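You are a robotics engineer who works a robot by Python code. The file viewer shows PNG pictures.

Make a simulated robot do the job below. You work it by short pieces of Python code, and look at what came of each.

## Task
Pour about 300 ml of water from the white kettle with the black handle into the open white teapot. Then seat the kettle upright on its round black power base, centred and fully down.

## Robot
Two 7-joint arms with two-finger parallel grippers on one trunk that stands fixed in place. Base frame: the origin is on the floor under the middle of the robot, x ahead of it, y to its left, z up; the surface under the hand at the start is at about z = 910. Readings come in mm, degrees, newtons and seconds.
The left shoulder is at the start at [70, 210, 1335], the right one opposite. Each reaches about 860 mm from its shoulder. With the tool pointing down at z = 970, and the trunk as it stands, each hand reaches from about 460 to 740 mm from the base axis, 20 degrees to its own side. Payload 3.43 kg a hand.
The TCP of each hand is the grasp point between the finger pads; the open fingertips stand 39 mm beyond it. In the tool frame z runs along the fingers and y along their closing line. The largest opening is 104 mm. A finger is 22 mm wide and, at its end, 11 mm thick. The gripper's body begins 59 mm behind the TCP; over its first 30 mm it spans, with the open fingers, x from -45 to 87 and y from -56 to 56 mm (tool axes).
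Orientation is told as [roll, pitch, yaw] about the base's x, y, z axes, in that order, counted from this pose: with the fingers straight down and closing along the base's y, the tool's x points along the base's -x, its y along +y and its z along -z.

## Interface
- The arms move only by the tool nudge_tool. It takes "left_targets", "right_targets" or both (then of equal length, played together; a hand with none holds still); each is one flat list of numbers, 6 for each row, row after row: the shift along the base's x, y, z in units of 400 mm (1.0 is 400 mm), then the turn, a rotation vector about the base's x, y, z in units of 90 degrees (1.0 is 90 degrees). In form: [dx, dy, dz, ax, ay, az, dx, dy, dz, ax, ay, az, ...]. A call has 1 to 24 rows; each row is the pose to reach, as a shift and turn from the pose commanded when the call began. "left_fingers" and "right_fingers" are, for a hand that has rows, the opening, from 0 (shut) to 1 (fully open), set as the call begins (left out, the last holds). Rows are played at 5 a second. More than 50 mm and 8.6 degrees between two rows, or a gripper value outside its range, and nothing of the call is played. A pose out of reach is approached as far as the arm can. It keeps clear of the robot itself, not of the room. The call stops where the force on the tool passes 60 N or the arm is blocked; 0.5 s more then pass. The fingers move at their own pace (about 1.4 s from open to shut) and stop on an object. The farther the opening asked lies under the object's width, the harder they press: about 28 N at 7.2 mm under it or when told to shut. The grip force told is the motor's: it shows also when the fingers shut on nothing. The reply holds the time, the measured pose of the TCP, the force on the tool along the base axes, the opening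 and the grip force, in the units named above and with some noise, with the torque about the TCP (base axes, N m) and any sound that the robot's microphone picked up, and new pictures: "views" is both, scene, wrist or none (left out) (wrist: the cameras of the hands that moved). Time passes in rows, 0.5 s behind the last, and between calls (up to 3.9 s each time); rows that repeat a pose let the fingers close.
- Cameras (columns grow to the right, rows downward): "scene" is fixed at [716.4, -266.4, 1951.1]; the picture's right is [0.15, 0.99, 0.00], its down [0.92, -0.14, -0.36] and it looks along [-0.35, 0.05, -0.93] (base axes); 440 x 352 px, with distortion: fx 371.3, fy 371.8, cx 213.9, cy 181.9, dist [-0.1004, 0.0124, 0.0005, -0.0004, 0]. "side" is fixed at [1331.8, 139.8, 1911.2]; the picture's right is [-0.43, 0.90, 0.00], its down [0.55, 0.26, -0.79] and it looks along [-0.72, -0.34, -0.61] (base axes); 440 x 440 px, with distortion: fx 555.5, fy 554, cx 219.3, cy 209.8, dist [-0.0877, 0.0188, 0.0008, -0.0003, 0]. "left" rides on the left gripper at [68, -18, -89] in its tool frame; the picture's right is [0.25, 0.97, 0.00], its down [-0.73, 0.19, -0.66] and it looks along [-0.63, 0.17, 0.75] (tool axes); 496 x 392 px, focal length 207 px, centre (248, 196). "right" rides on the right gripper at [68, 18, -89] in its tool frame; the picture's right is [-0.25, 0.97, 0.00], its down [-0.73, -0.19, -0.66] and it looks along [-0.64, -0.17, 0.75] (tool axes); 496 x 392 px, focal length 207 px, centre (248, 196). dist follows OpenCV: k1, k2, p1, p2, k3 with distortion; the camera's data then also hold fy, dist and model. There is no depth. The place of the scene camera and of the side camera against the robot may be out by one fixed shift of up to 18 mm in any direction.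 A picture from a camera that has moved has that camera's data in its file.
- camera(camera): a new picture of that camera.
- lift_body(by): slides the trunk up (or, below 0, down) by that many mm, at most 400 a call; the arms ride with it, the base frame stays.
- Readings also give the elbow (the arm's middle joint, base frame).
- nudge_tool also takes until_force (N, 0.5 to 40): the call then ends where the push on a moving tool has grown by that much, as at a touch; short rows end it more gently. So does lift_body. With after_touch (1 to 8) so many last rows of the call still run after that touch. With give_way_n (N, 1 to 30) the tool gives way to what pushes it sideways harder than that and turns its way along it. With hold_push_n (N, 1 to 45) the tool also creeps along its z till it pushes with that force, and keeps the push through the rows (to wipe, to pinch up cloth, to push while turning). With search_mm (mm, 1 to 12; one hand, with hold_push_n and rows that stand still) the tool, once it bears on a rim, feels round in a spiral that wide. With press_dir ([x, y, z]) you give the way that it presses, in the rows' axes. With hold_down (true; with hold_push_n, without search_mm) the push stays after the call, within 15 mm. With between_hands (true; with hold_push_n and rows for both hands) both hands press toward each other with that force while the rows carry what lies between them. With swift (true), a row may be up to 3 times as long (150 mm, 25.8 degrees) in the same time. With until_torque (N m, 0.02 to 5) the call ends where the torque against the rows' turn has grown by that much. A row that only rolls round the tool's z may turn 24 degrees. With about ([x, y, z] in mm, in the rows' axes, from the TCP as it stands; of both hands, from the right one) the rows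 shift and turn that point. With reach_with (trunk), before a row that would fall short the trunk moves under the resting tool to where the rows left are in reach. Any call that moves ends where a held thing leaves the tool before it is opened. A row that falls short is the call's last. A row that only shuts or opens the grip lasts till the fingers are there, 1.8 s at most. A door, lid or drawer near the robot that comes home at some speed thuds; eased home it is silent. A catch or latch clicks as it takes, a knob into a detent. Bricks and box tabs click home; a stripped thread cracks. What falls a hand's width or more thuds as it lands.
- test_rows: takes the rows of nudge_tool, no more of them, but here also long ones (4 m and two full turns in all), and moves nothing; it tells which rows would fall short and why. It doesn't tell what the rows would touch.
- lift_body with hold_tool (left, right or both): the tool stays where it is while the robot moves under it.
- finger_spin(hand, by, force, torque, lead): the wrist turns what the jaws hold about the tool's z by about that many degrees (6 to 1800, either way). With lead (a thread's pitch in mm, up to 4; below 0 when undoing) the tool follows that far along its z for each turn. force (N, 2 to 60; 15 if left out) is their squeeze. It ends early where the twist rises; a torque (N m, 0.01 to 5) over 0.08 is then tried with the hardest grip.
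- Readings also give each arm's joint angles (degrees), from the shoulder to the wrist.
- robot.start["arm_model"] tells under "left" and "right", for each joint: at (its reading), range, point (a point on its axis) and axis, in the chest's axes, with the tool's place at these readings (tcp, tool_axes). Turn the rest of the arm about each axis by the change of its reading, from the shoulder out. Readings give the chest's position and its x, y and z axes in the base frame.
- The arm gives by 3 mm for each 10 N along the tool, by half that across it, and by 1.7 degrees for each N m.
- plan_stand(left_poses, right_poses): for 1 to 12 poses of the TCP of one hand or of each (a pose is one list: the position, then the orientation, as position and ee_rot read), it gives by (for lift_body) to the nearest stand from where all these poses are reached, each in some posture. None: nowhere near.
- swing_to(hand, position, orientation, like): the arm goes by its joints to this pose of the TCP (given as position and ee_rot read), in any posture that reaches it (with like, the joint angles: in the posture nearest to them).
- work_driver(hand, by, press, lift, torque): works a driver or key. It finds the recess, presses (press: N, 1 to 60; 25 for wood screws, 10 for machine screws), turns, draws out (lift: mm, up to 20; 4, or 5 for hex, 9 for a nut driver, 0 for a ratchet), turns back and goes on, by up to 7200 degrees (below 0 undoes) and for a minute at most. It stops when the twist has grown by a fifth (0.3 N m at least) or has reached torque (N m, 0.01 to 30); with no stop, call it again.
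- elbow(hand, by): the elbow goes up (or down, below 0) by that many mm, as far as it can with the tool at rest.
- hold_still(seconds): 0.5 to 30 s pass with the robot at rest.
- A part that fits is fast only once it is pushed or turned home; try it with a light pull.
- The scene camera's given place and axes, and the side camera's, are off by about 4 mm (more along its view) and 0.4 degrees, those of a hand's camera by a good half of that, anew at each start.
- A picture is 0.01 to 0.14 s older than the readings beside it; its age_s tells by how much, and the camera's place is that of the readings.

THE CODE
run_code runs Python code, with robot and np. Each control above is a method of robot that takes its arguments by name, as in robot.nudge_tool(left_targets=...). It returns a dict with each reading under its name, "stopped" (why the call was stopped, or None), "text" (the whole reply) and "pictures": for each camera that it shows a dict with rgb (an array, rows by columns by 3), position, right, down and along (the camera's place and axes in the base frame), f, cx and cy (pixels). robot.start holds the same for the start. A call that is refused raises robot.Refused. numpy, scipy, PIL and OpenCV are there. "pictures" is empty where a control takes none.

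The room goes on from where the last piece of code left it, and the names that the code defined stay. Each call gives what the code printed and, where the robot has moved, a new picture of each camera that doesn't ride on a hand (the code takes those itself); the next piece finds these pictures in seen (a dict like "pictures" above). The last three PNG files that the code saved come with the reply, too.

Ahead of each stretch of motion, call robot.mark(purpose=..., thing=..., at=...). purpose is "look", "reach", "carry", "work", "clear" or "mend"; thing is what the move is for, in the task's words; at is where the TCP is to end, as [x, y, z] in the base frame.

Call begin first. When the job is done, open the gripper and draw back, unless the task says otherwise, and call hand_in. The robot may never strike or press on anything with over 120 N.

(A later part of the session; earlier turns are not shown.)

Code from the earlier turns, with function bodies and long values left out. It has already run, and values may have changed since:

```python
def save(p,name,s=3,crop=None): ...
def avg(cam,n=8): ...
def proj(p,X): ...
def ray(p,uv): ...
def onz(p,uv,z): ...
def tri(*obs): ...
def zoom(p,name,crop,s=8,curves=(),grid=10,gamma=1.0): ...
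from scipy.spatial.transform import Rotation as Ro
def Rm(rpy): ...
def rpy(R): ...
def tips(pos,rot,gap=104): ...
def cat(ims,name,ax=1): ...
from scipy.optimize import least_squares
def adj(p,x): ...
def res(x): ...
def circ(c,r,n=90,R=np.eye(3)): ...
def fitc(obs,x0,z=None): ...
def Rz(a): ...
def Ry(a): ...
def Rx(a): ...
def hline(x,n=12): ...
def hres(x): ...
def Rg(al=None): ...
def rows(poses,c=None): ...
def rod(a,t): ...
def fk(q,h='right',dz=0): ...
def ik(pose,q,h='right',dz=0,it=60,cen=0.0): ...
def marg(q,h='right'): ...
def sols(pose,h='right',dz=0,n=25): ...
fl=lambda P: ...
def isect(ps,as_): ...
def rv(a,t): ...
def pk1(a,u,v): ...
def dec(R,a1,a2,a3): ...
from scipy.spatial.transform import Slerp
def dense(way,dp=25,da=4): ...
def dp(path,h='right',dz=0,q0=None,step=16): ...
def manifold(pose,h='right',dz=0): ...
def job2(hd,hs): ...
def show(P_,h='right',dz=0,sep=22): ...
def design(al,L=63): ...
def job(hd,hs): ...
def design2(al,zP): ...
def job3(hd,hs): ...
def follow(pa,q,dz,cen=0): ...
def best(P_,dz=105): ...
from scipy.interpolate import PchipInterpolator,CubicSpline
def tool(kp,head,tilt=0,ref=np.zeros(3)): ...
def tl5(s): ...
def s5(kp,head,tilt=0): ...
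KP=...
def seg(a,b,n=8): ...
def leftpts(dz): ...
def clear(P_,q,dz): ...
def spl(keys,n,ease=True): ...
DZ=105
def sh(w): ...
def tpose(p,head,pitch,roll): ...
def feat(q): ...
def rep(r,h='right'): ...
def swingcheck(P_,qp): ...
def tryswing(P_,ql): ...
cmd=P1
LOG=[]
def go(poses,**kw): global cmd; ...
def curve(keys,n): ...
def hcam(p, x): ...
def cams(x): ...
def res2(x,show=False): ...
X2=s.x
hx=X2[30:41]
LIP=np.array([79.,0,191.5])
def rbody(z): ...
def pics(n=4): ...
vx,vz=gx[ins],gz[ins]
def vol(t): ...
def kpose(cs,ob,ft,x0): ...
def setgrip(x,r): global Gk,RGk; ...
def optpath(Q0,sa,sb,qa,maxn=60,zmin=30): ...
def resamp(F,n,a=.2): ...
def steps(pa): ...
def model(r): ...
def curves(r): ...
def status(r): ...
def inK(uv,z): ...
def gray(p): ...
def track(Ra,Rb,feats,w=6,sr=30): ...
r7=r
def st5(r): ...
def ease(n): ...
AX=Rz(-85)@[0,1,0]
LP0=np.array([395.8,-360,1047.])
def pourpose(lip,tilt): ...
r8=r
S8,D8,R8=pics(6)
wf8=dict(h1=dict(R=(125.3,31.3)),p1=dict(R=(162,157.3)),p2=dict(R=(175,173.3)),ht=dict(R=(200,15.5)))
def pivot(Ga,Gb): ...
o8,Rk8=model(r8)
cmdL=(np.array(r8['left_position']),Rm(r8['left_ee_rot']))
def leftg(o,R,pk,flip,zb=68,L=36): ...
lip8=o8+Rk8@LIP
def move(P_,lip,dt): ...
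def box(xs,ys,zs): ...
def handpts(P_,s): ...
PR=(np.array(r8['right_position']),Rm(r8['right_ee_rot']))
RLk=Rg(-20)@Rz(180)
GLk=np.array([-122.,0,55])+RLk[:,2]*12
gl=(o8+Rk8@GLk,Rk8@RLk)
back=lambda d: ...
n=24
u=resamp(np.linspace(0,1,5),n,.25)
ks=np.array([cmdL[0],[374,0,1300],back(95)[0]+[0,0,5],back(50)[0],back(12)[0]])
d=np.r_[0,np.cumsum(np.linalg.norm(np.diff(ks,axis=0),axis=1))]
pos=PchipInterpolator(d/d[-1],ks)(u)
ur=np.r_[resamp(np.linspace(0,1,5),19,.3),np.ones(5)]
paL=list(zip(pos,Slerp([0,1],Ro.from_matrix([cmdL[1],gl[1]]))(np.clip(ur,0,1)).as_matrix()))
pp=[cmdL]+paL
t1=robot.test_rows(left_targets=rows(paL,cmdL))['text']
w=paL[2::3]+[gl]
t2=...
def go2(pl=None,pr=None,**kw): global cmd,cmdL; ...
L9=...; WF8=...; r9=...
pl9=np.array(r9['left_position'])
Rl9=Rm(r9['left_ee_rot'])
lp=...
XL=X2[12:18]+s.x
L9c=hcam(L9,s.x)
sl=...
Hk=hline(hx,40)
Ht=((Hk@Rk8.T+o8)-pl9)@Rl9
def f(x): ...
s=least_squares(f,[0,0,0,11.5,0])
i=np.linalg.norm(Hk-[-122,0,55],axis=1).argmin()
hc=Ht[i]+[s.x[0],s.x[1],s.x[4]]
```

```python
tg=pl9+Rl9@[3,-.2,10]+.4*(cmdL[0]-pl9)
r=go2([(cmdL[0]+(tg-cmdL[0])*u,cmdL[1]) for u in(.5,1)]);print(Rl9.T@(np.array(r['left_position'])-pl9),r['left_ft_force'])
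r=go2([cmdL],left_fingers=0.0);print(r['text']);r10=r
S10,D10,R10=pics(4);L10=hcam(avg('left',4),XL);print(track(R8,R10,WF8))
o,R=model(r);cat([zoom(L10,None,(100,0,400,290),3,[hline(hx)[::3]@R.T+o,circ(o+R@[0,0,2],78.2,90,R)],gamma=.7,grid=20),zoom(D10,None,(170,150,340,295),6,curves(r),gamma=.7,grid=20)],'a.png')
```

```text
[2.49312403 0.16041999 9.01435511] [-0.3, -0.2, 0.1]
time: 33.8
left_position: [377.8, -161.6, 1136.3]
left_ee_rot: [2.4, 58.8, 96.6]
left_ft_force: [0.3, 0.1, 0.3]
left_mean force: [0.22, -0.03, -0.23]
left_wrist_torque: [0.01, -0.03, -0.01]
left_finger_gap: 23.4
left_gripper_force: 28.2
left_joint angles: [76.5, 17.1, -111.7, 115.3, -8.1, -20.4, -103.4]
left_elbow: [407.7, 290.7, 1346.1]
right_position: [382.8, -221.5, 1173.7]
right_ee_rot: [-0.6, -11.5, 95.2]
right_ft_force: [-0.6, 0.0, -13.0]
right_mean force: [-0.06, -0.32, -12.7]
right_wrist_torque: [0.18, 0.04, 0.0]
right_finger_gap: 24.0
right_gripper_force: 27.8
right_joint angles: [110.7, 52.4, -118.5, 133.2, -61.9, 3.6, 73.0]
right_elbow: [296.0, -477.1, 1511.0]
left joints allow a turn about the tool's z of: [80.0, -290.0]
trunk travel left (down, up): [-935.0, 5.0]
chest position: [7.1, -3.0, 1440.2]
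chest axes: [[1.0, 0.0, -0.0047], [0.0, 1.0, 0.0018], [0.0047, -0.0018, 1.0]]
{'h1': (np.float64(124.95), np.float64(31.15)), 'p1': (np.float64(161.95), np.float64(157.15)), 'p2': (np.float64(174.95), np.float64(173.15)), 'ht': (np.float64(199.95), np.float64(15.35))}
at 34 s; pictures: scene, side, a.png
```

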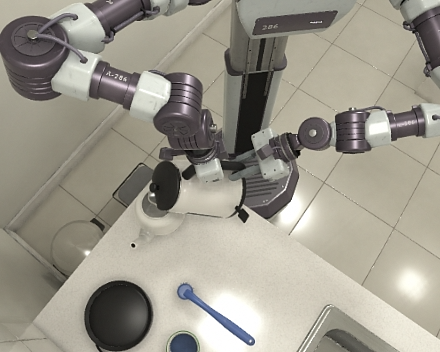

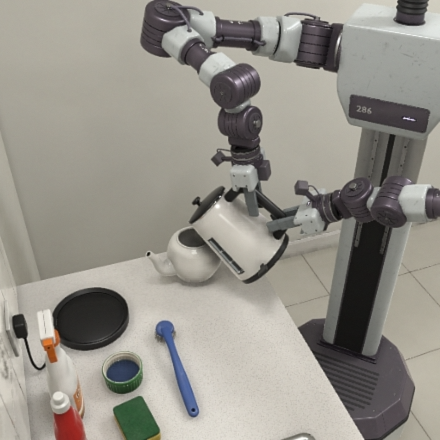

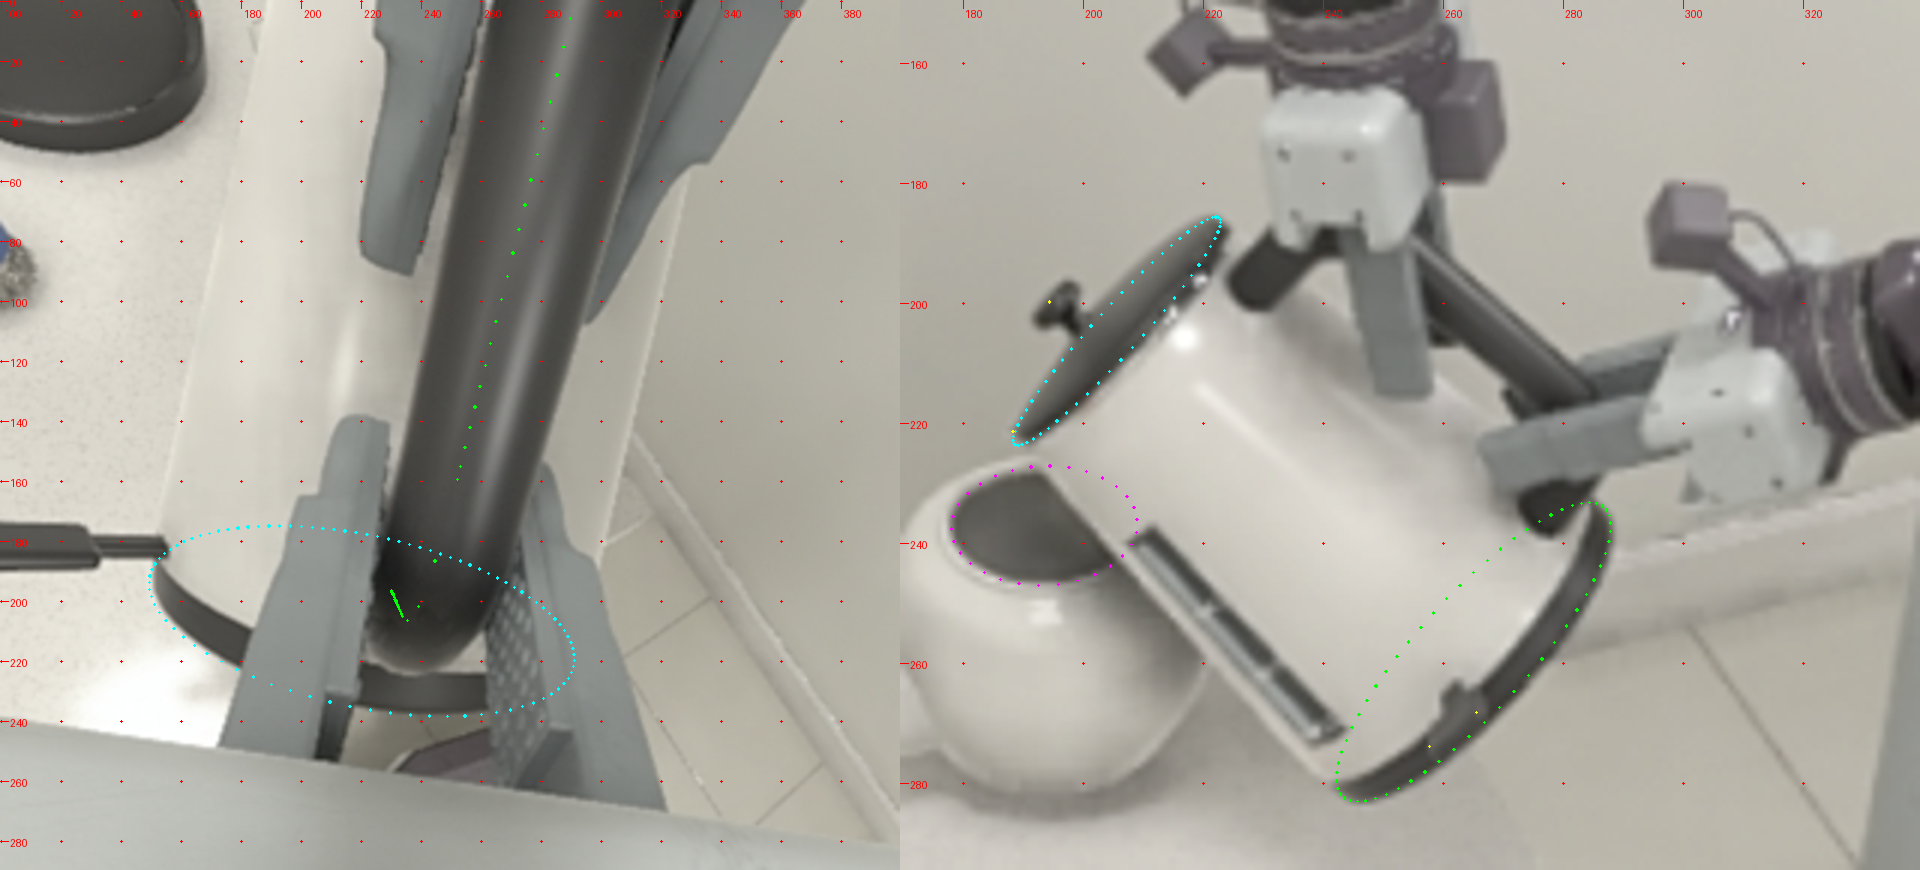

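```python
cR0,cL0=cmd,cmdL;T8=50.8;LP0=np.array([396,-362,1047.]);cur=(lip8.copy(),T8)
def both(states,still=0,**kw):
    global cur
    states=list(states)+[states[-1]]*still
    r=go2([move(cL0,l,t-T8) for l,t in states],[move(cR0,l,t-T8) for l,t in states],**kw);cur=states[-1];return r
def wt(r): return -(r['left_mean force'][2]+r['right_mean force'][2])
def st2(r): status(r);print('   left',r['left_ft_force'],r.get('left_mean force'),r['left_wrist_torque'],r['left_finger_gap'],r['right_finger_gap'],'W',round(wt(r),2) if 'left_mean force' in r else None,[l for l in r['text'].split('\n') if not l.startswith(('left','right','chest','trunk','time'))])
print([round(wt(q),2) for q in(r7,r8,r10)])
robot.mark(purpose='work',thing='pour water from the kettle into the teapot',at=[float(v) for v in move(cR0,LP0,23)[0].round()])
r=both([(lip8+(LP0-lip8)*u,T8+(61-T8)*u) for u in ease(10)],4);st2(r);r11=r
def look(r,n=3):
    S,D,Rr=pics(n);Ll=hcam(avg('left',n),XL);print({k:np.round(v,1).tolist() for k,v in track(R8,Rr,WF8).items()})
    cat([zoom(S,None,(120,150,220,250),8,curves(r)[2:3],gamma=.8),zoom(D,None,(150,180,260,290),8,curves(r)[2:3],gamma=.8)],'a.png')
    cat([zoom(Rr,None,(100,0,400,290),2,gamma=.7,grid=20),zoom(Ll,None,(100,0,400,290),2,gamma=.7,grid=20),zoom(L10,None,(100,0,400,290),2,gamma=.7,grid=20)],'b.png');return S,D,Rr,Ll
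V11=look(r)
```

```text
[12.24, 12.52, 12.93]
lip [ 397.3 -363.3 1048.1] foot [ 378.4 -158.6 1022.6] hd,tilt,roll [-87.   60.5  -2.4] F [-1.9, 2.8, -11.5] [-1.84, 2.51, -11.33] [0.09, 0.03, 0.06] None 36.7
   left [0.9, -3.6, -0.8] [1.57, -2.26, -1.52] [-0.04, 0.0, 0.01] 23.4 24.0 W 12.85 []
{'h1': [125.6, 31.2], 'p1': [162.4, 157.2], 'p2': [175.4, 173.4], 'ht': [200.2, 15.4]}
at 37 s; pictures: scene, side, a.png, b.png
```

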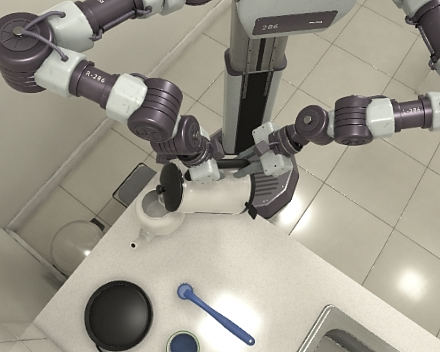

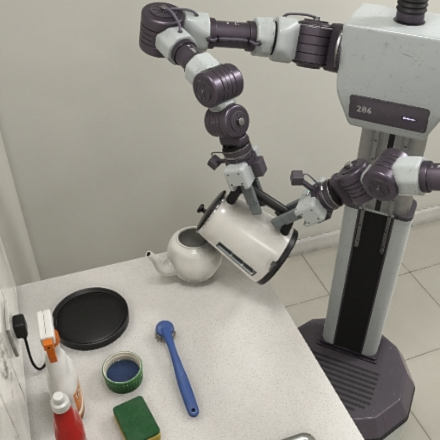

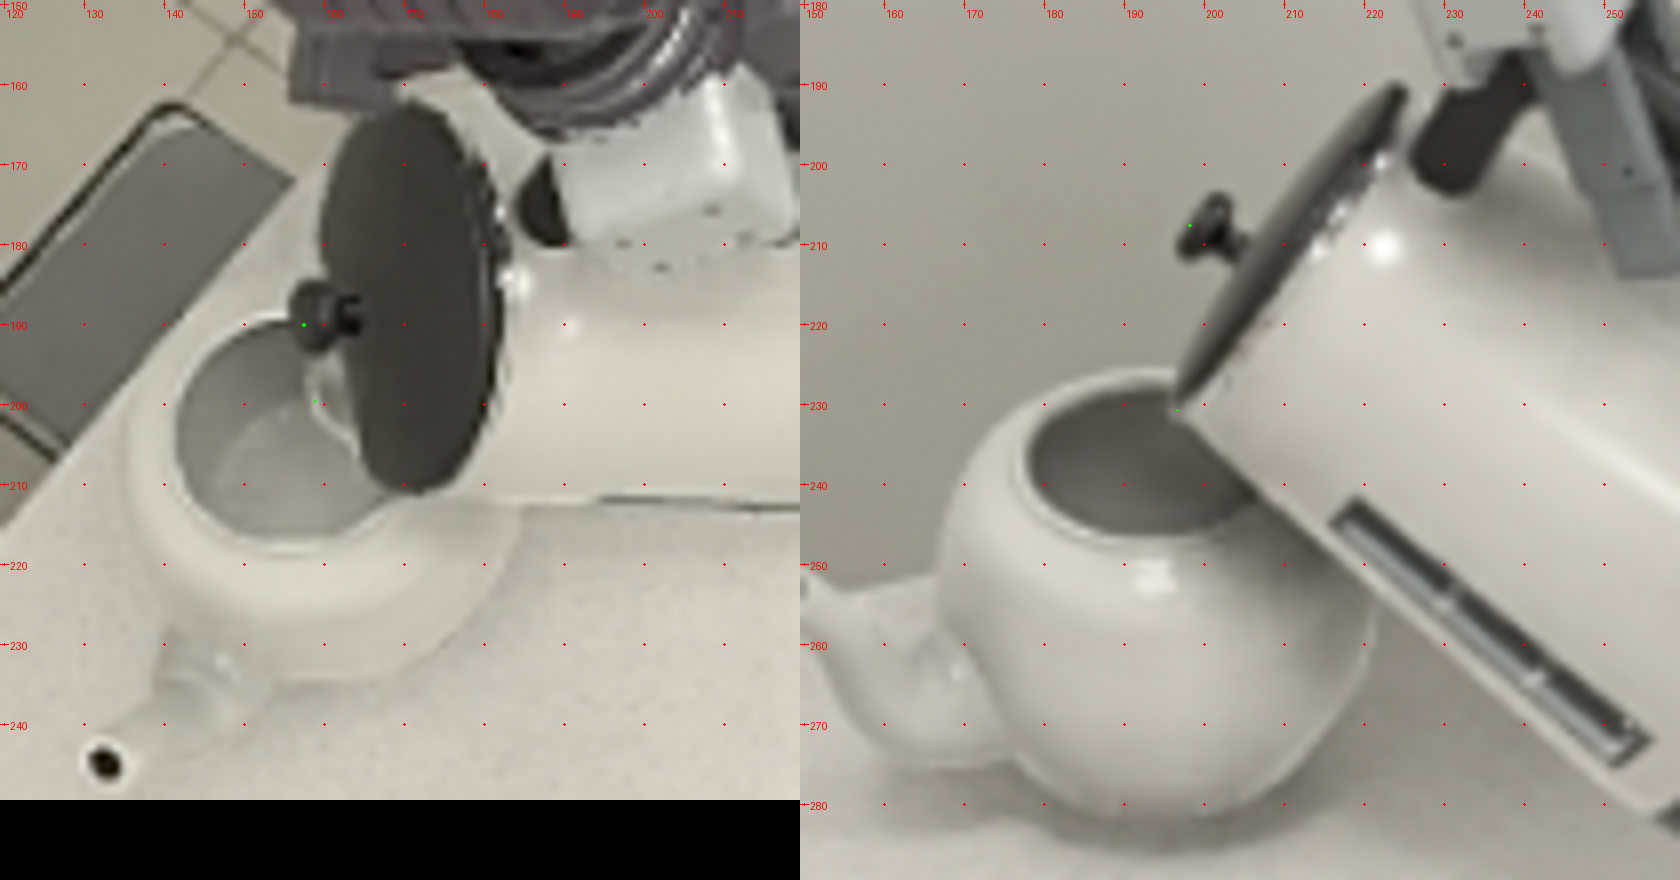

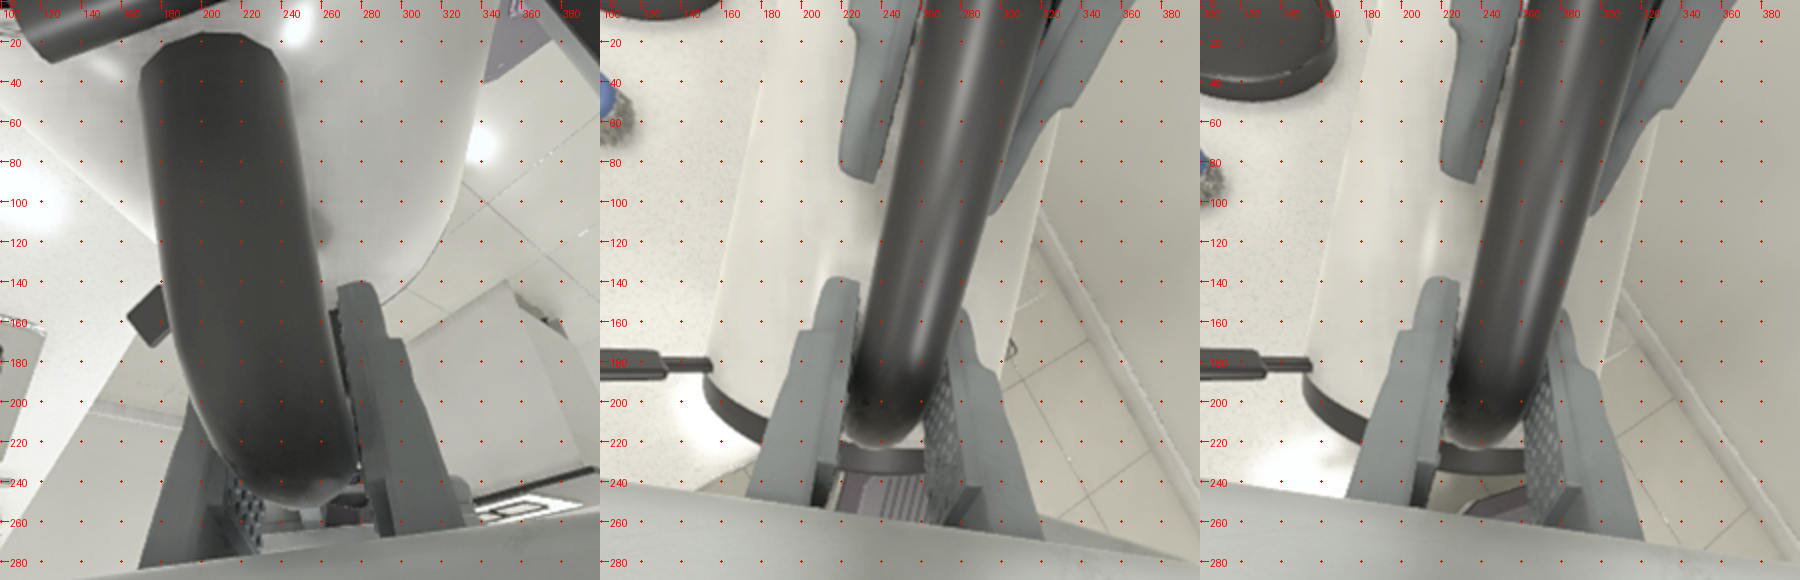

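```python
PL=[(60.5,wt(r11),4,r11['time'])]
def tip(t1,n,still,lip=None):
    l0,t0=cur;l1=l0 if lip is None else np.array(lip,float)
    r=both([(l0+(l1-l0)*u,t0+(t1-t0)*u) for u in np.arange(1,n+1)/n],still);st2(r);PL.append((round(st5(r)[4],1),round(wt(r),2),still,r['time']));return r
r=tip(65,8,5,[395,-362,1045]);V12=look(r)
```

```text
lip [ 396.6 -362.5 1046.6] foot [ 377.2 -156.6 1035.9] hd,tilt,roll [-87.4  64.6  -3.1] F [-1.0, 1.1, -11.0] [-1.6, 1.33, -10.31] [0.07, -0.07, 0.14] None 39.4
   left [1.5, -1.1, -3.4] [1.19, -1.47, -2.41] [-0.04, 0.06, -0.05] 23.4 24.0 W 12.72 []
{'h1': [124.0, 31.0], 'p1': [161.8, 155.8], 'p2': [175.0, 172.0], 'ht': [199.2, 14.6]}
at 39 s; pictures: scene, side, a.png, b.png
```

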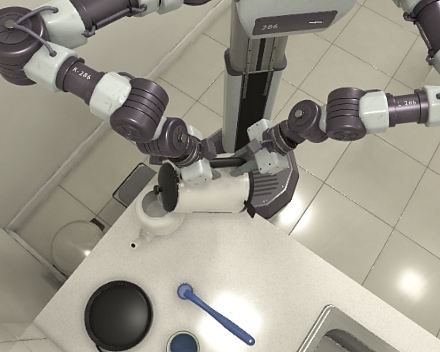

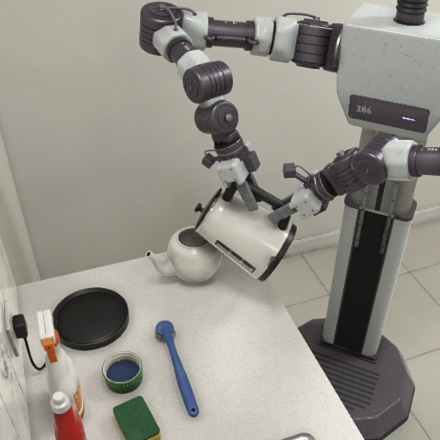

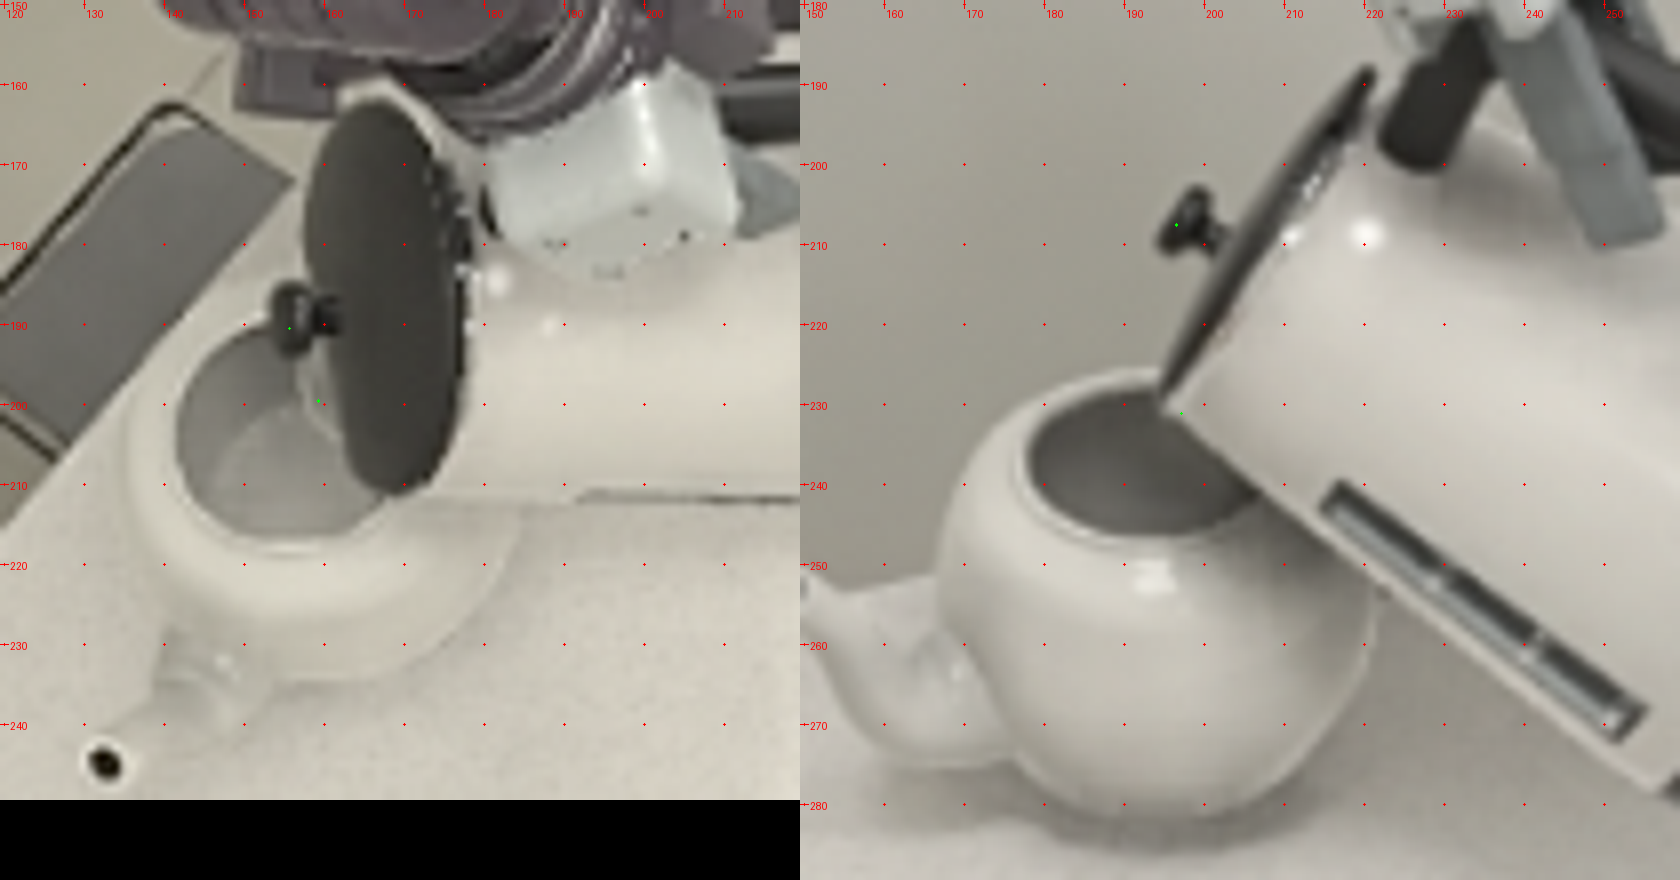

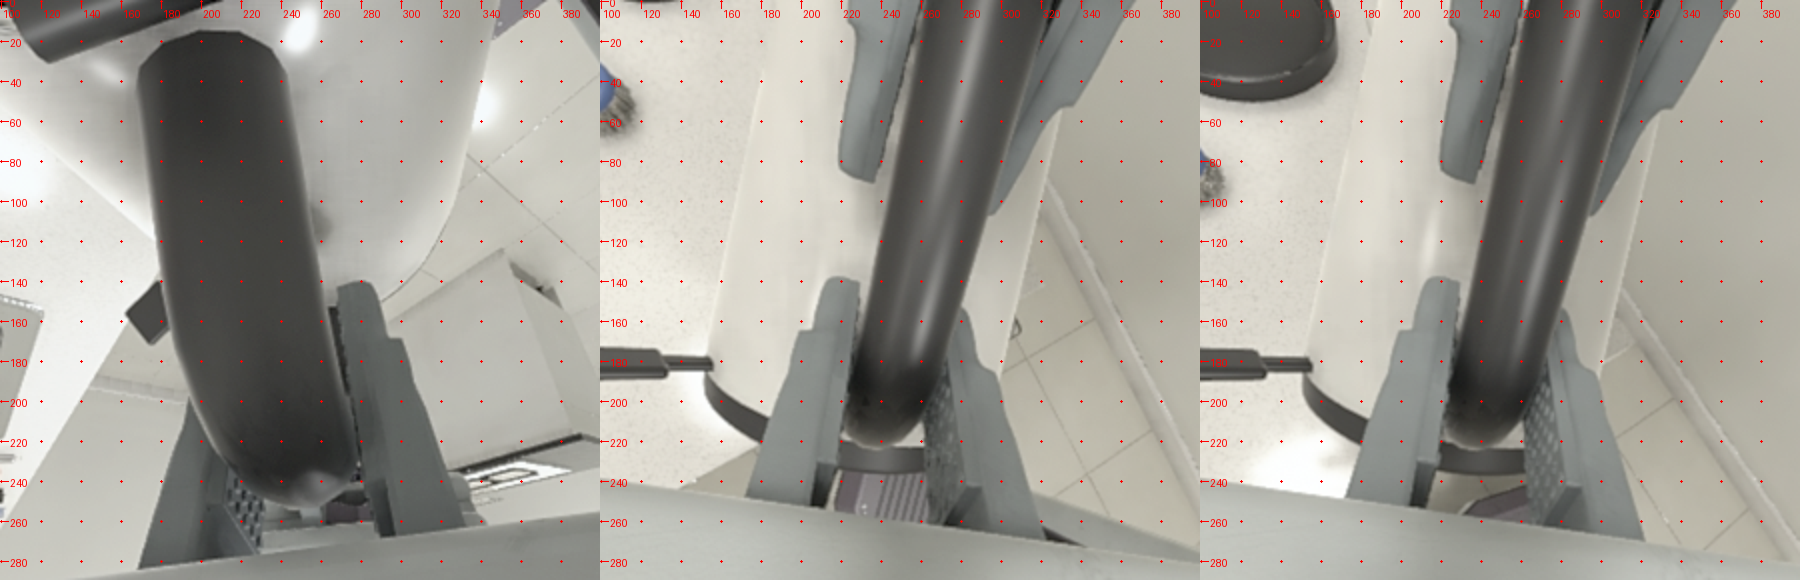

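```python
r=tip(69,8,5,[397,-359,1044]);V13=look(r)
```

```text
lip [ 399.  -360.7 1044.6] foot [ 379.8 -154.5 1048.7] hd,tilt,roll [-87.6  68.7  -3.2] F [-3.1, 4.6, -8.6] [-3.2, 3.66, -8.87] [0.08, 0.02, 0.22] None 42.1
   left [3.5, -2.3, -3.9] [2.79, -3.46, -4.0] [0.01, -0.01, -0.04] 23.4 24.0 W 12.87 []
{'h1': [123.2, 30.8], 'p1': [161.6, 155.0], 'p2': [174.8, 171.0], 'ht': [198.8, 13.8]}
at 42 s; pictures: scene, side, a.png, b.png
```

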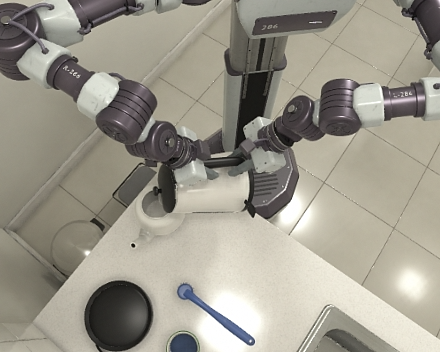

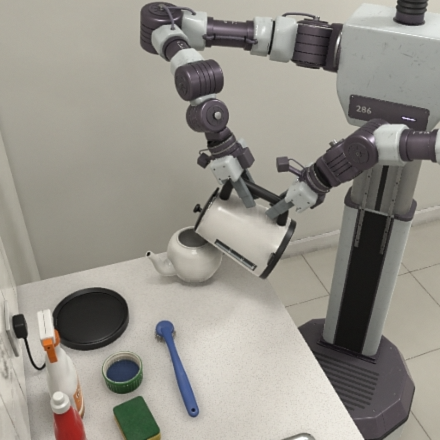

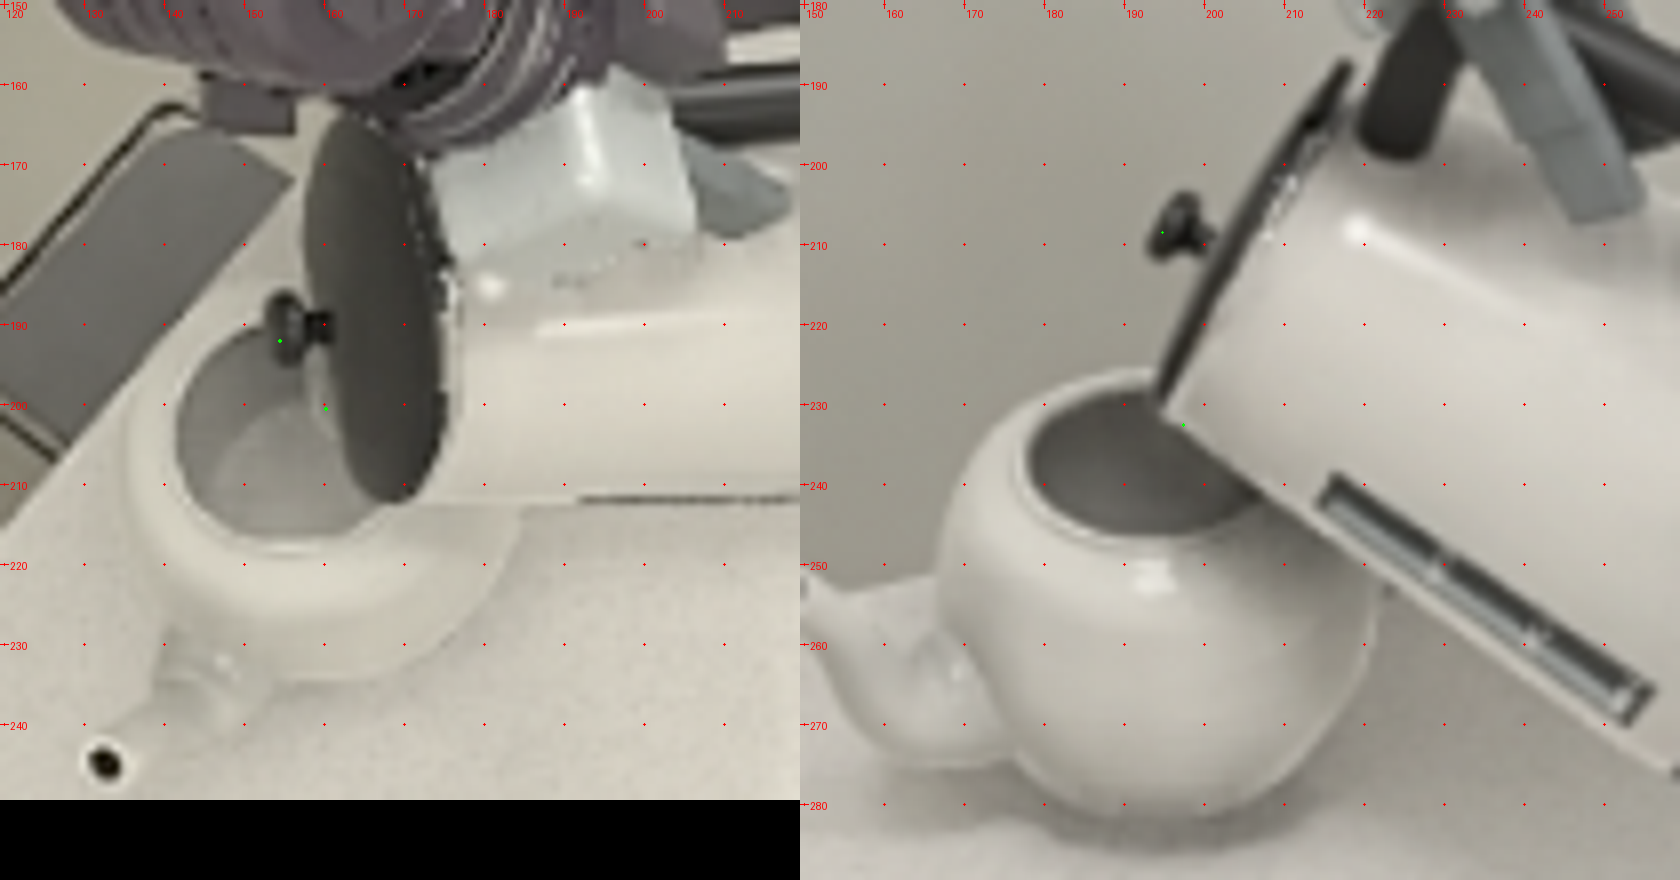

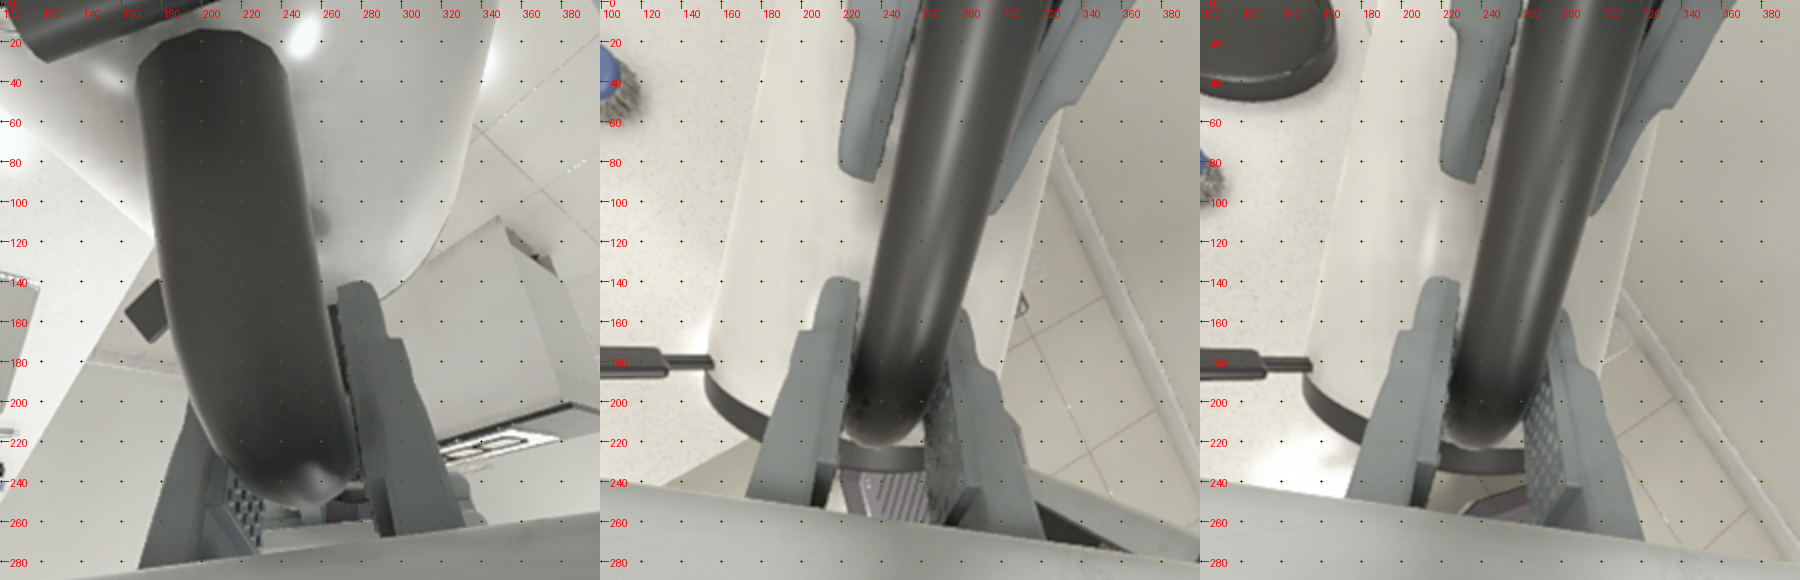

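```python
def vol(t,lx=56,lz=192): t=np.radians(t);return ((vz-lz)*np.cos(t)-(vx-lx)*np.sin(t)<0).sum()*1.5**3/1000
print([(t,round(vol(t))) for t in range(66,94,2)]);print(r['right_joint angles'],r['left_joint angles'])
ts=[73,77,81,85,88,91,94]
tt=robot.test_rows(left_targets=rows([move(cL0,cur[0],t-T8) for t in ts],cmdL),right_targets=rows([move(cR0,cur[0],t-T8) for t in ts]))['text'];print(tt)
r=tip(73,8,5,[397,-359,1043]);V14=look(r);print(r['right_joint angles'],r['left_joint angles'])
```

```text
[(66, 900), (68, 813), (70, 730), (72, 649), (74, 571), (76, 496), (78, 425), (80, 358), (82, 293), (84, 233), (86, 177), (88, 126), (90, 83), (92, 42)]
[109.3, 67.2, -115.6, 127.1, -54.7, 17.4, 57.1] [94.6, 6.4, -108.3, 116.0, -32.5, -17.1, -73.7]
every row is in reach
lip [ 400.1 -362.  1044.6] foot [ 380.8 -156.5 1062.1] hd,tilt,roll [-88.   72.4  -3.6] F [-2.1, 2.7, -8.3] [-1.96, 3.56, -8.75] [0.06, 0.0, 0.1] None 44.8
   left [1.6, -3.6, -3.3] [2.12, -3.4, -4.33] [-0.08, -0.01, 0.0] 23.4 24.0 W 13.08 []
{'h1': [121.6, 30.4], 'p1': [161.0, 153.4], 'p2': [174.2, 169.6], 'ht': [197.4, 13.0]}
[109.2, 70.4, -115.3, 124.8, -54.1, 21.5, 53.1] [98.6, 2.4, -108.0, 113.5, -35.7, -13.3, -68.7]
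at 45 s; pictures: scene, side, a.png, b.png
```

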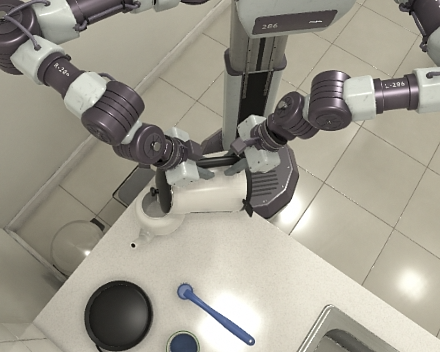

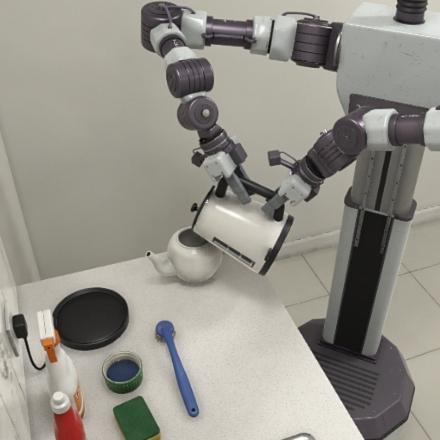

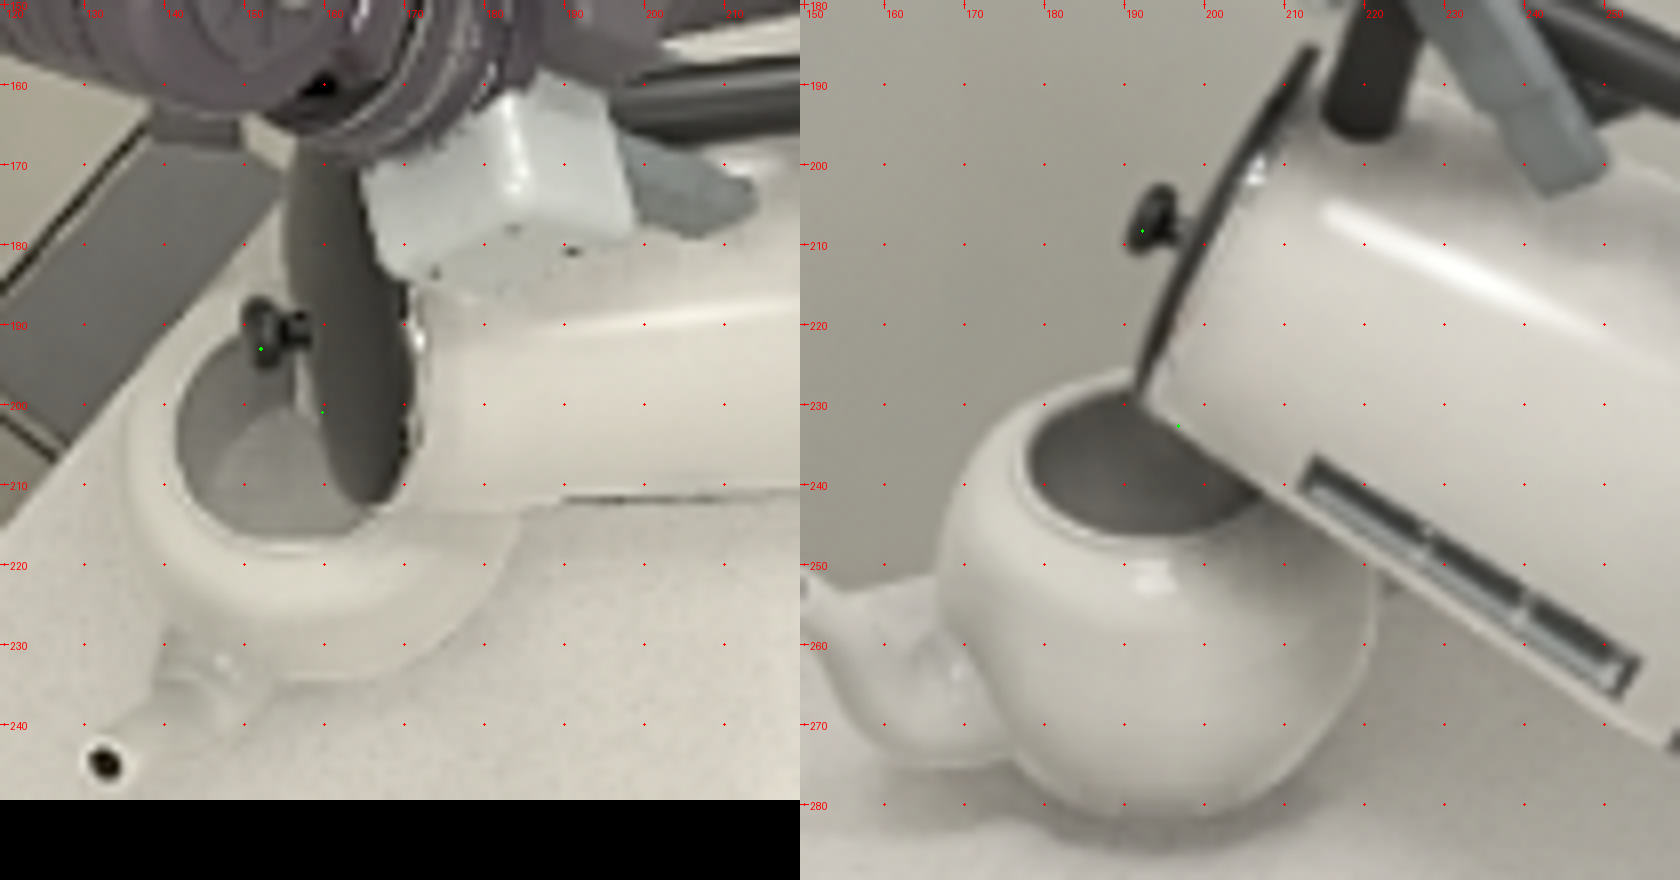

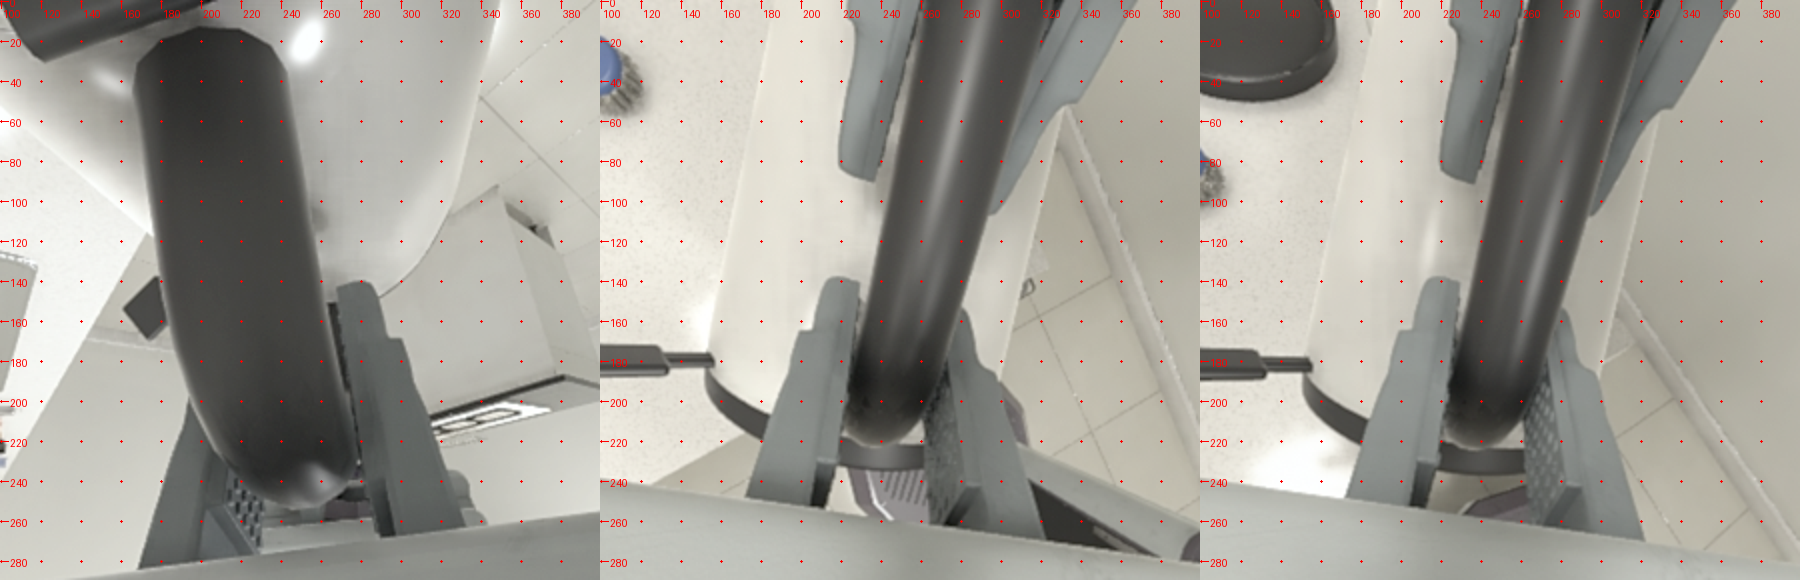

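```python
r=tip(78,10,5,[396.5,-354,1042]);V15=look(r)
```

```text
lip [ 399.3 -356.8 1044.4] foot [ 379.5 -153.6 1079.8] hd,tilt,roll [-88.5  77.4  -4.3] F [-2.8, 5.5, -6.5] [-2.66, 5.15, -7.31] [0.01, 0.0, 0.13] None 47.9
   left [2.9, -5.4, -4.6] [2.46, -5.21, -5.9] [0.04, 0.05, 0.02] 23.4 24.0 W 13.21 []
{'h1': [121.0, 30.2], 'p1': [160.8, 152.6], 'p2': [174.2, 169.2], 'ht': [198.0, 12.6]}
at 52 s; pictures: scene, side, a.png, b.png
```

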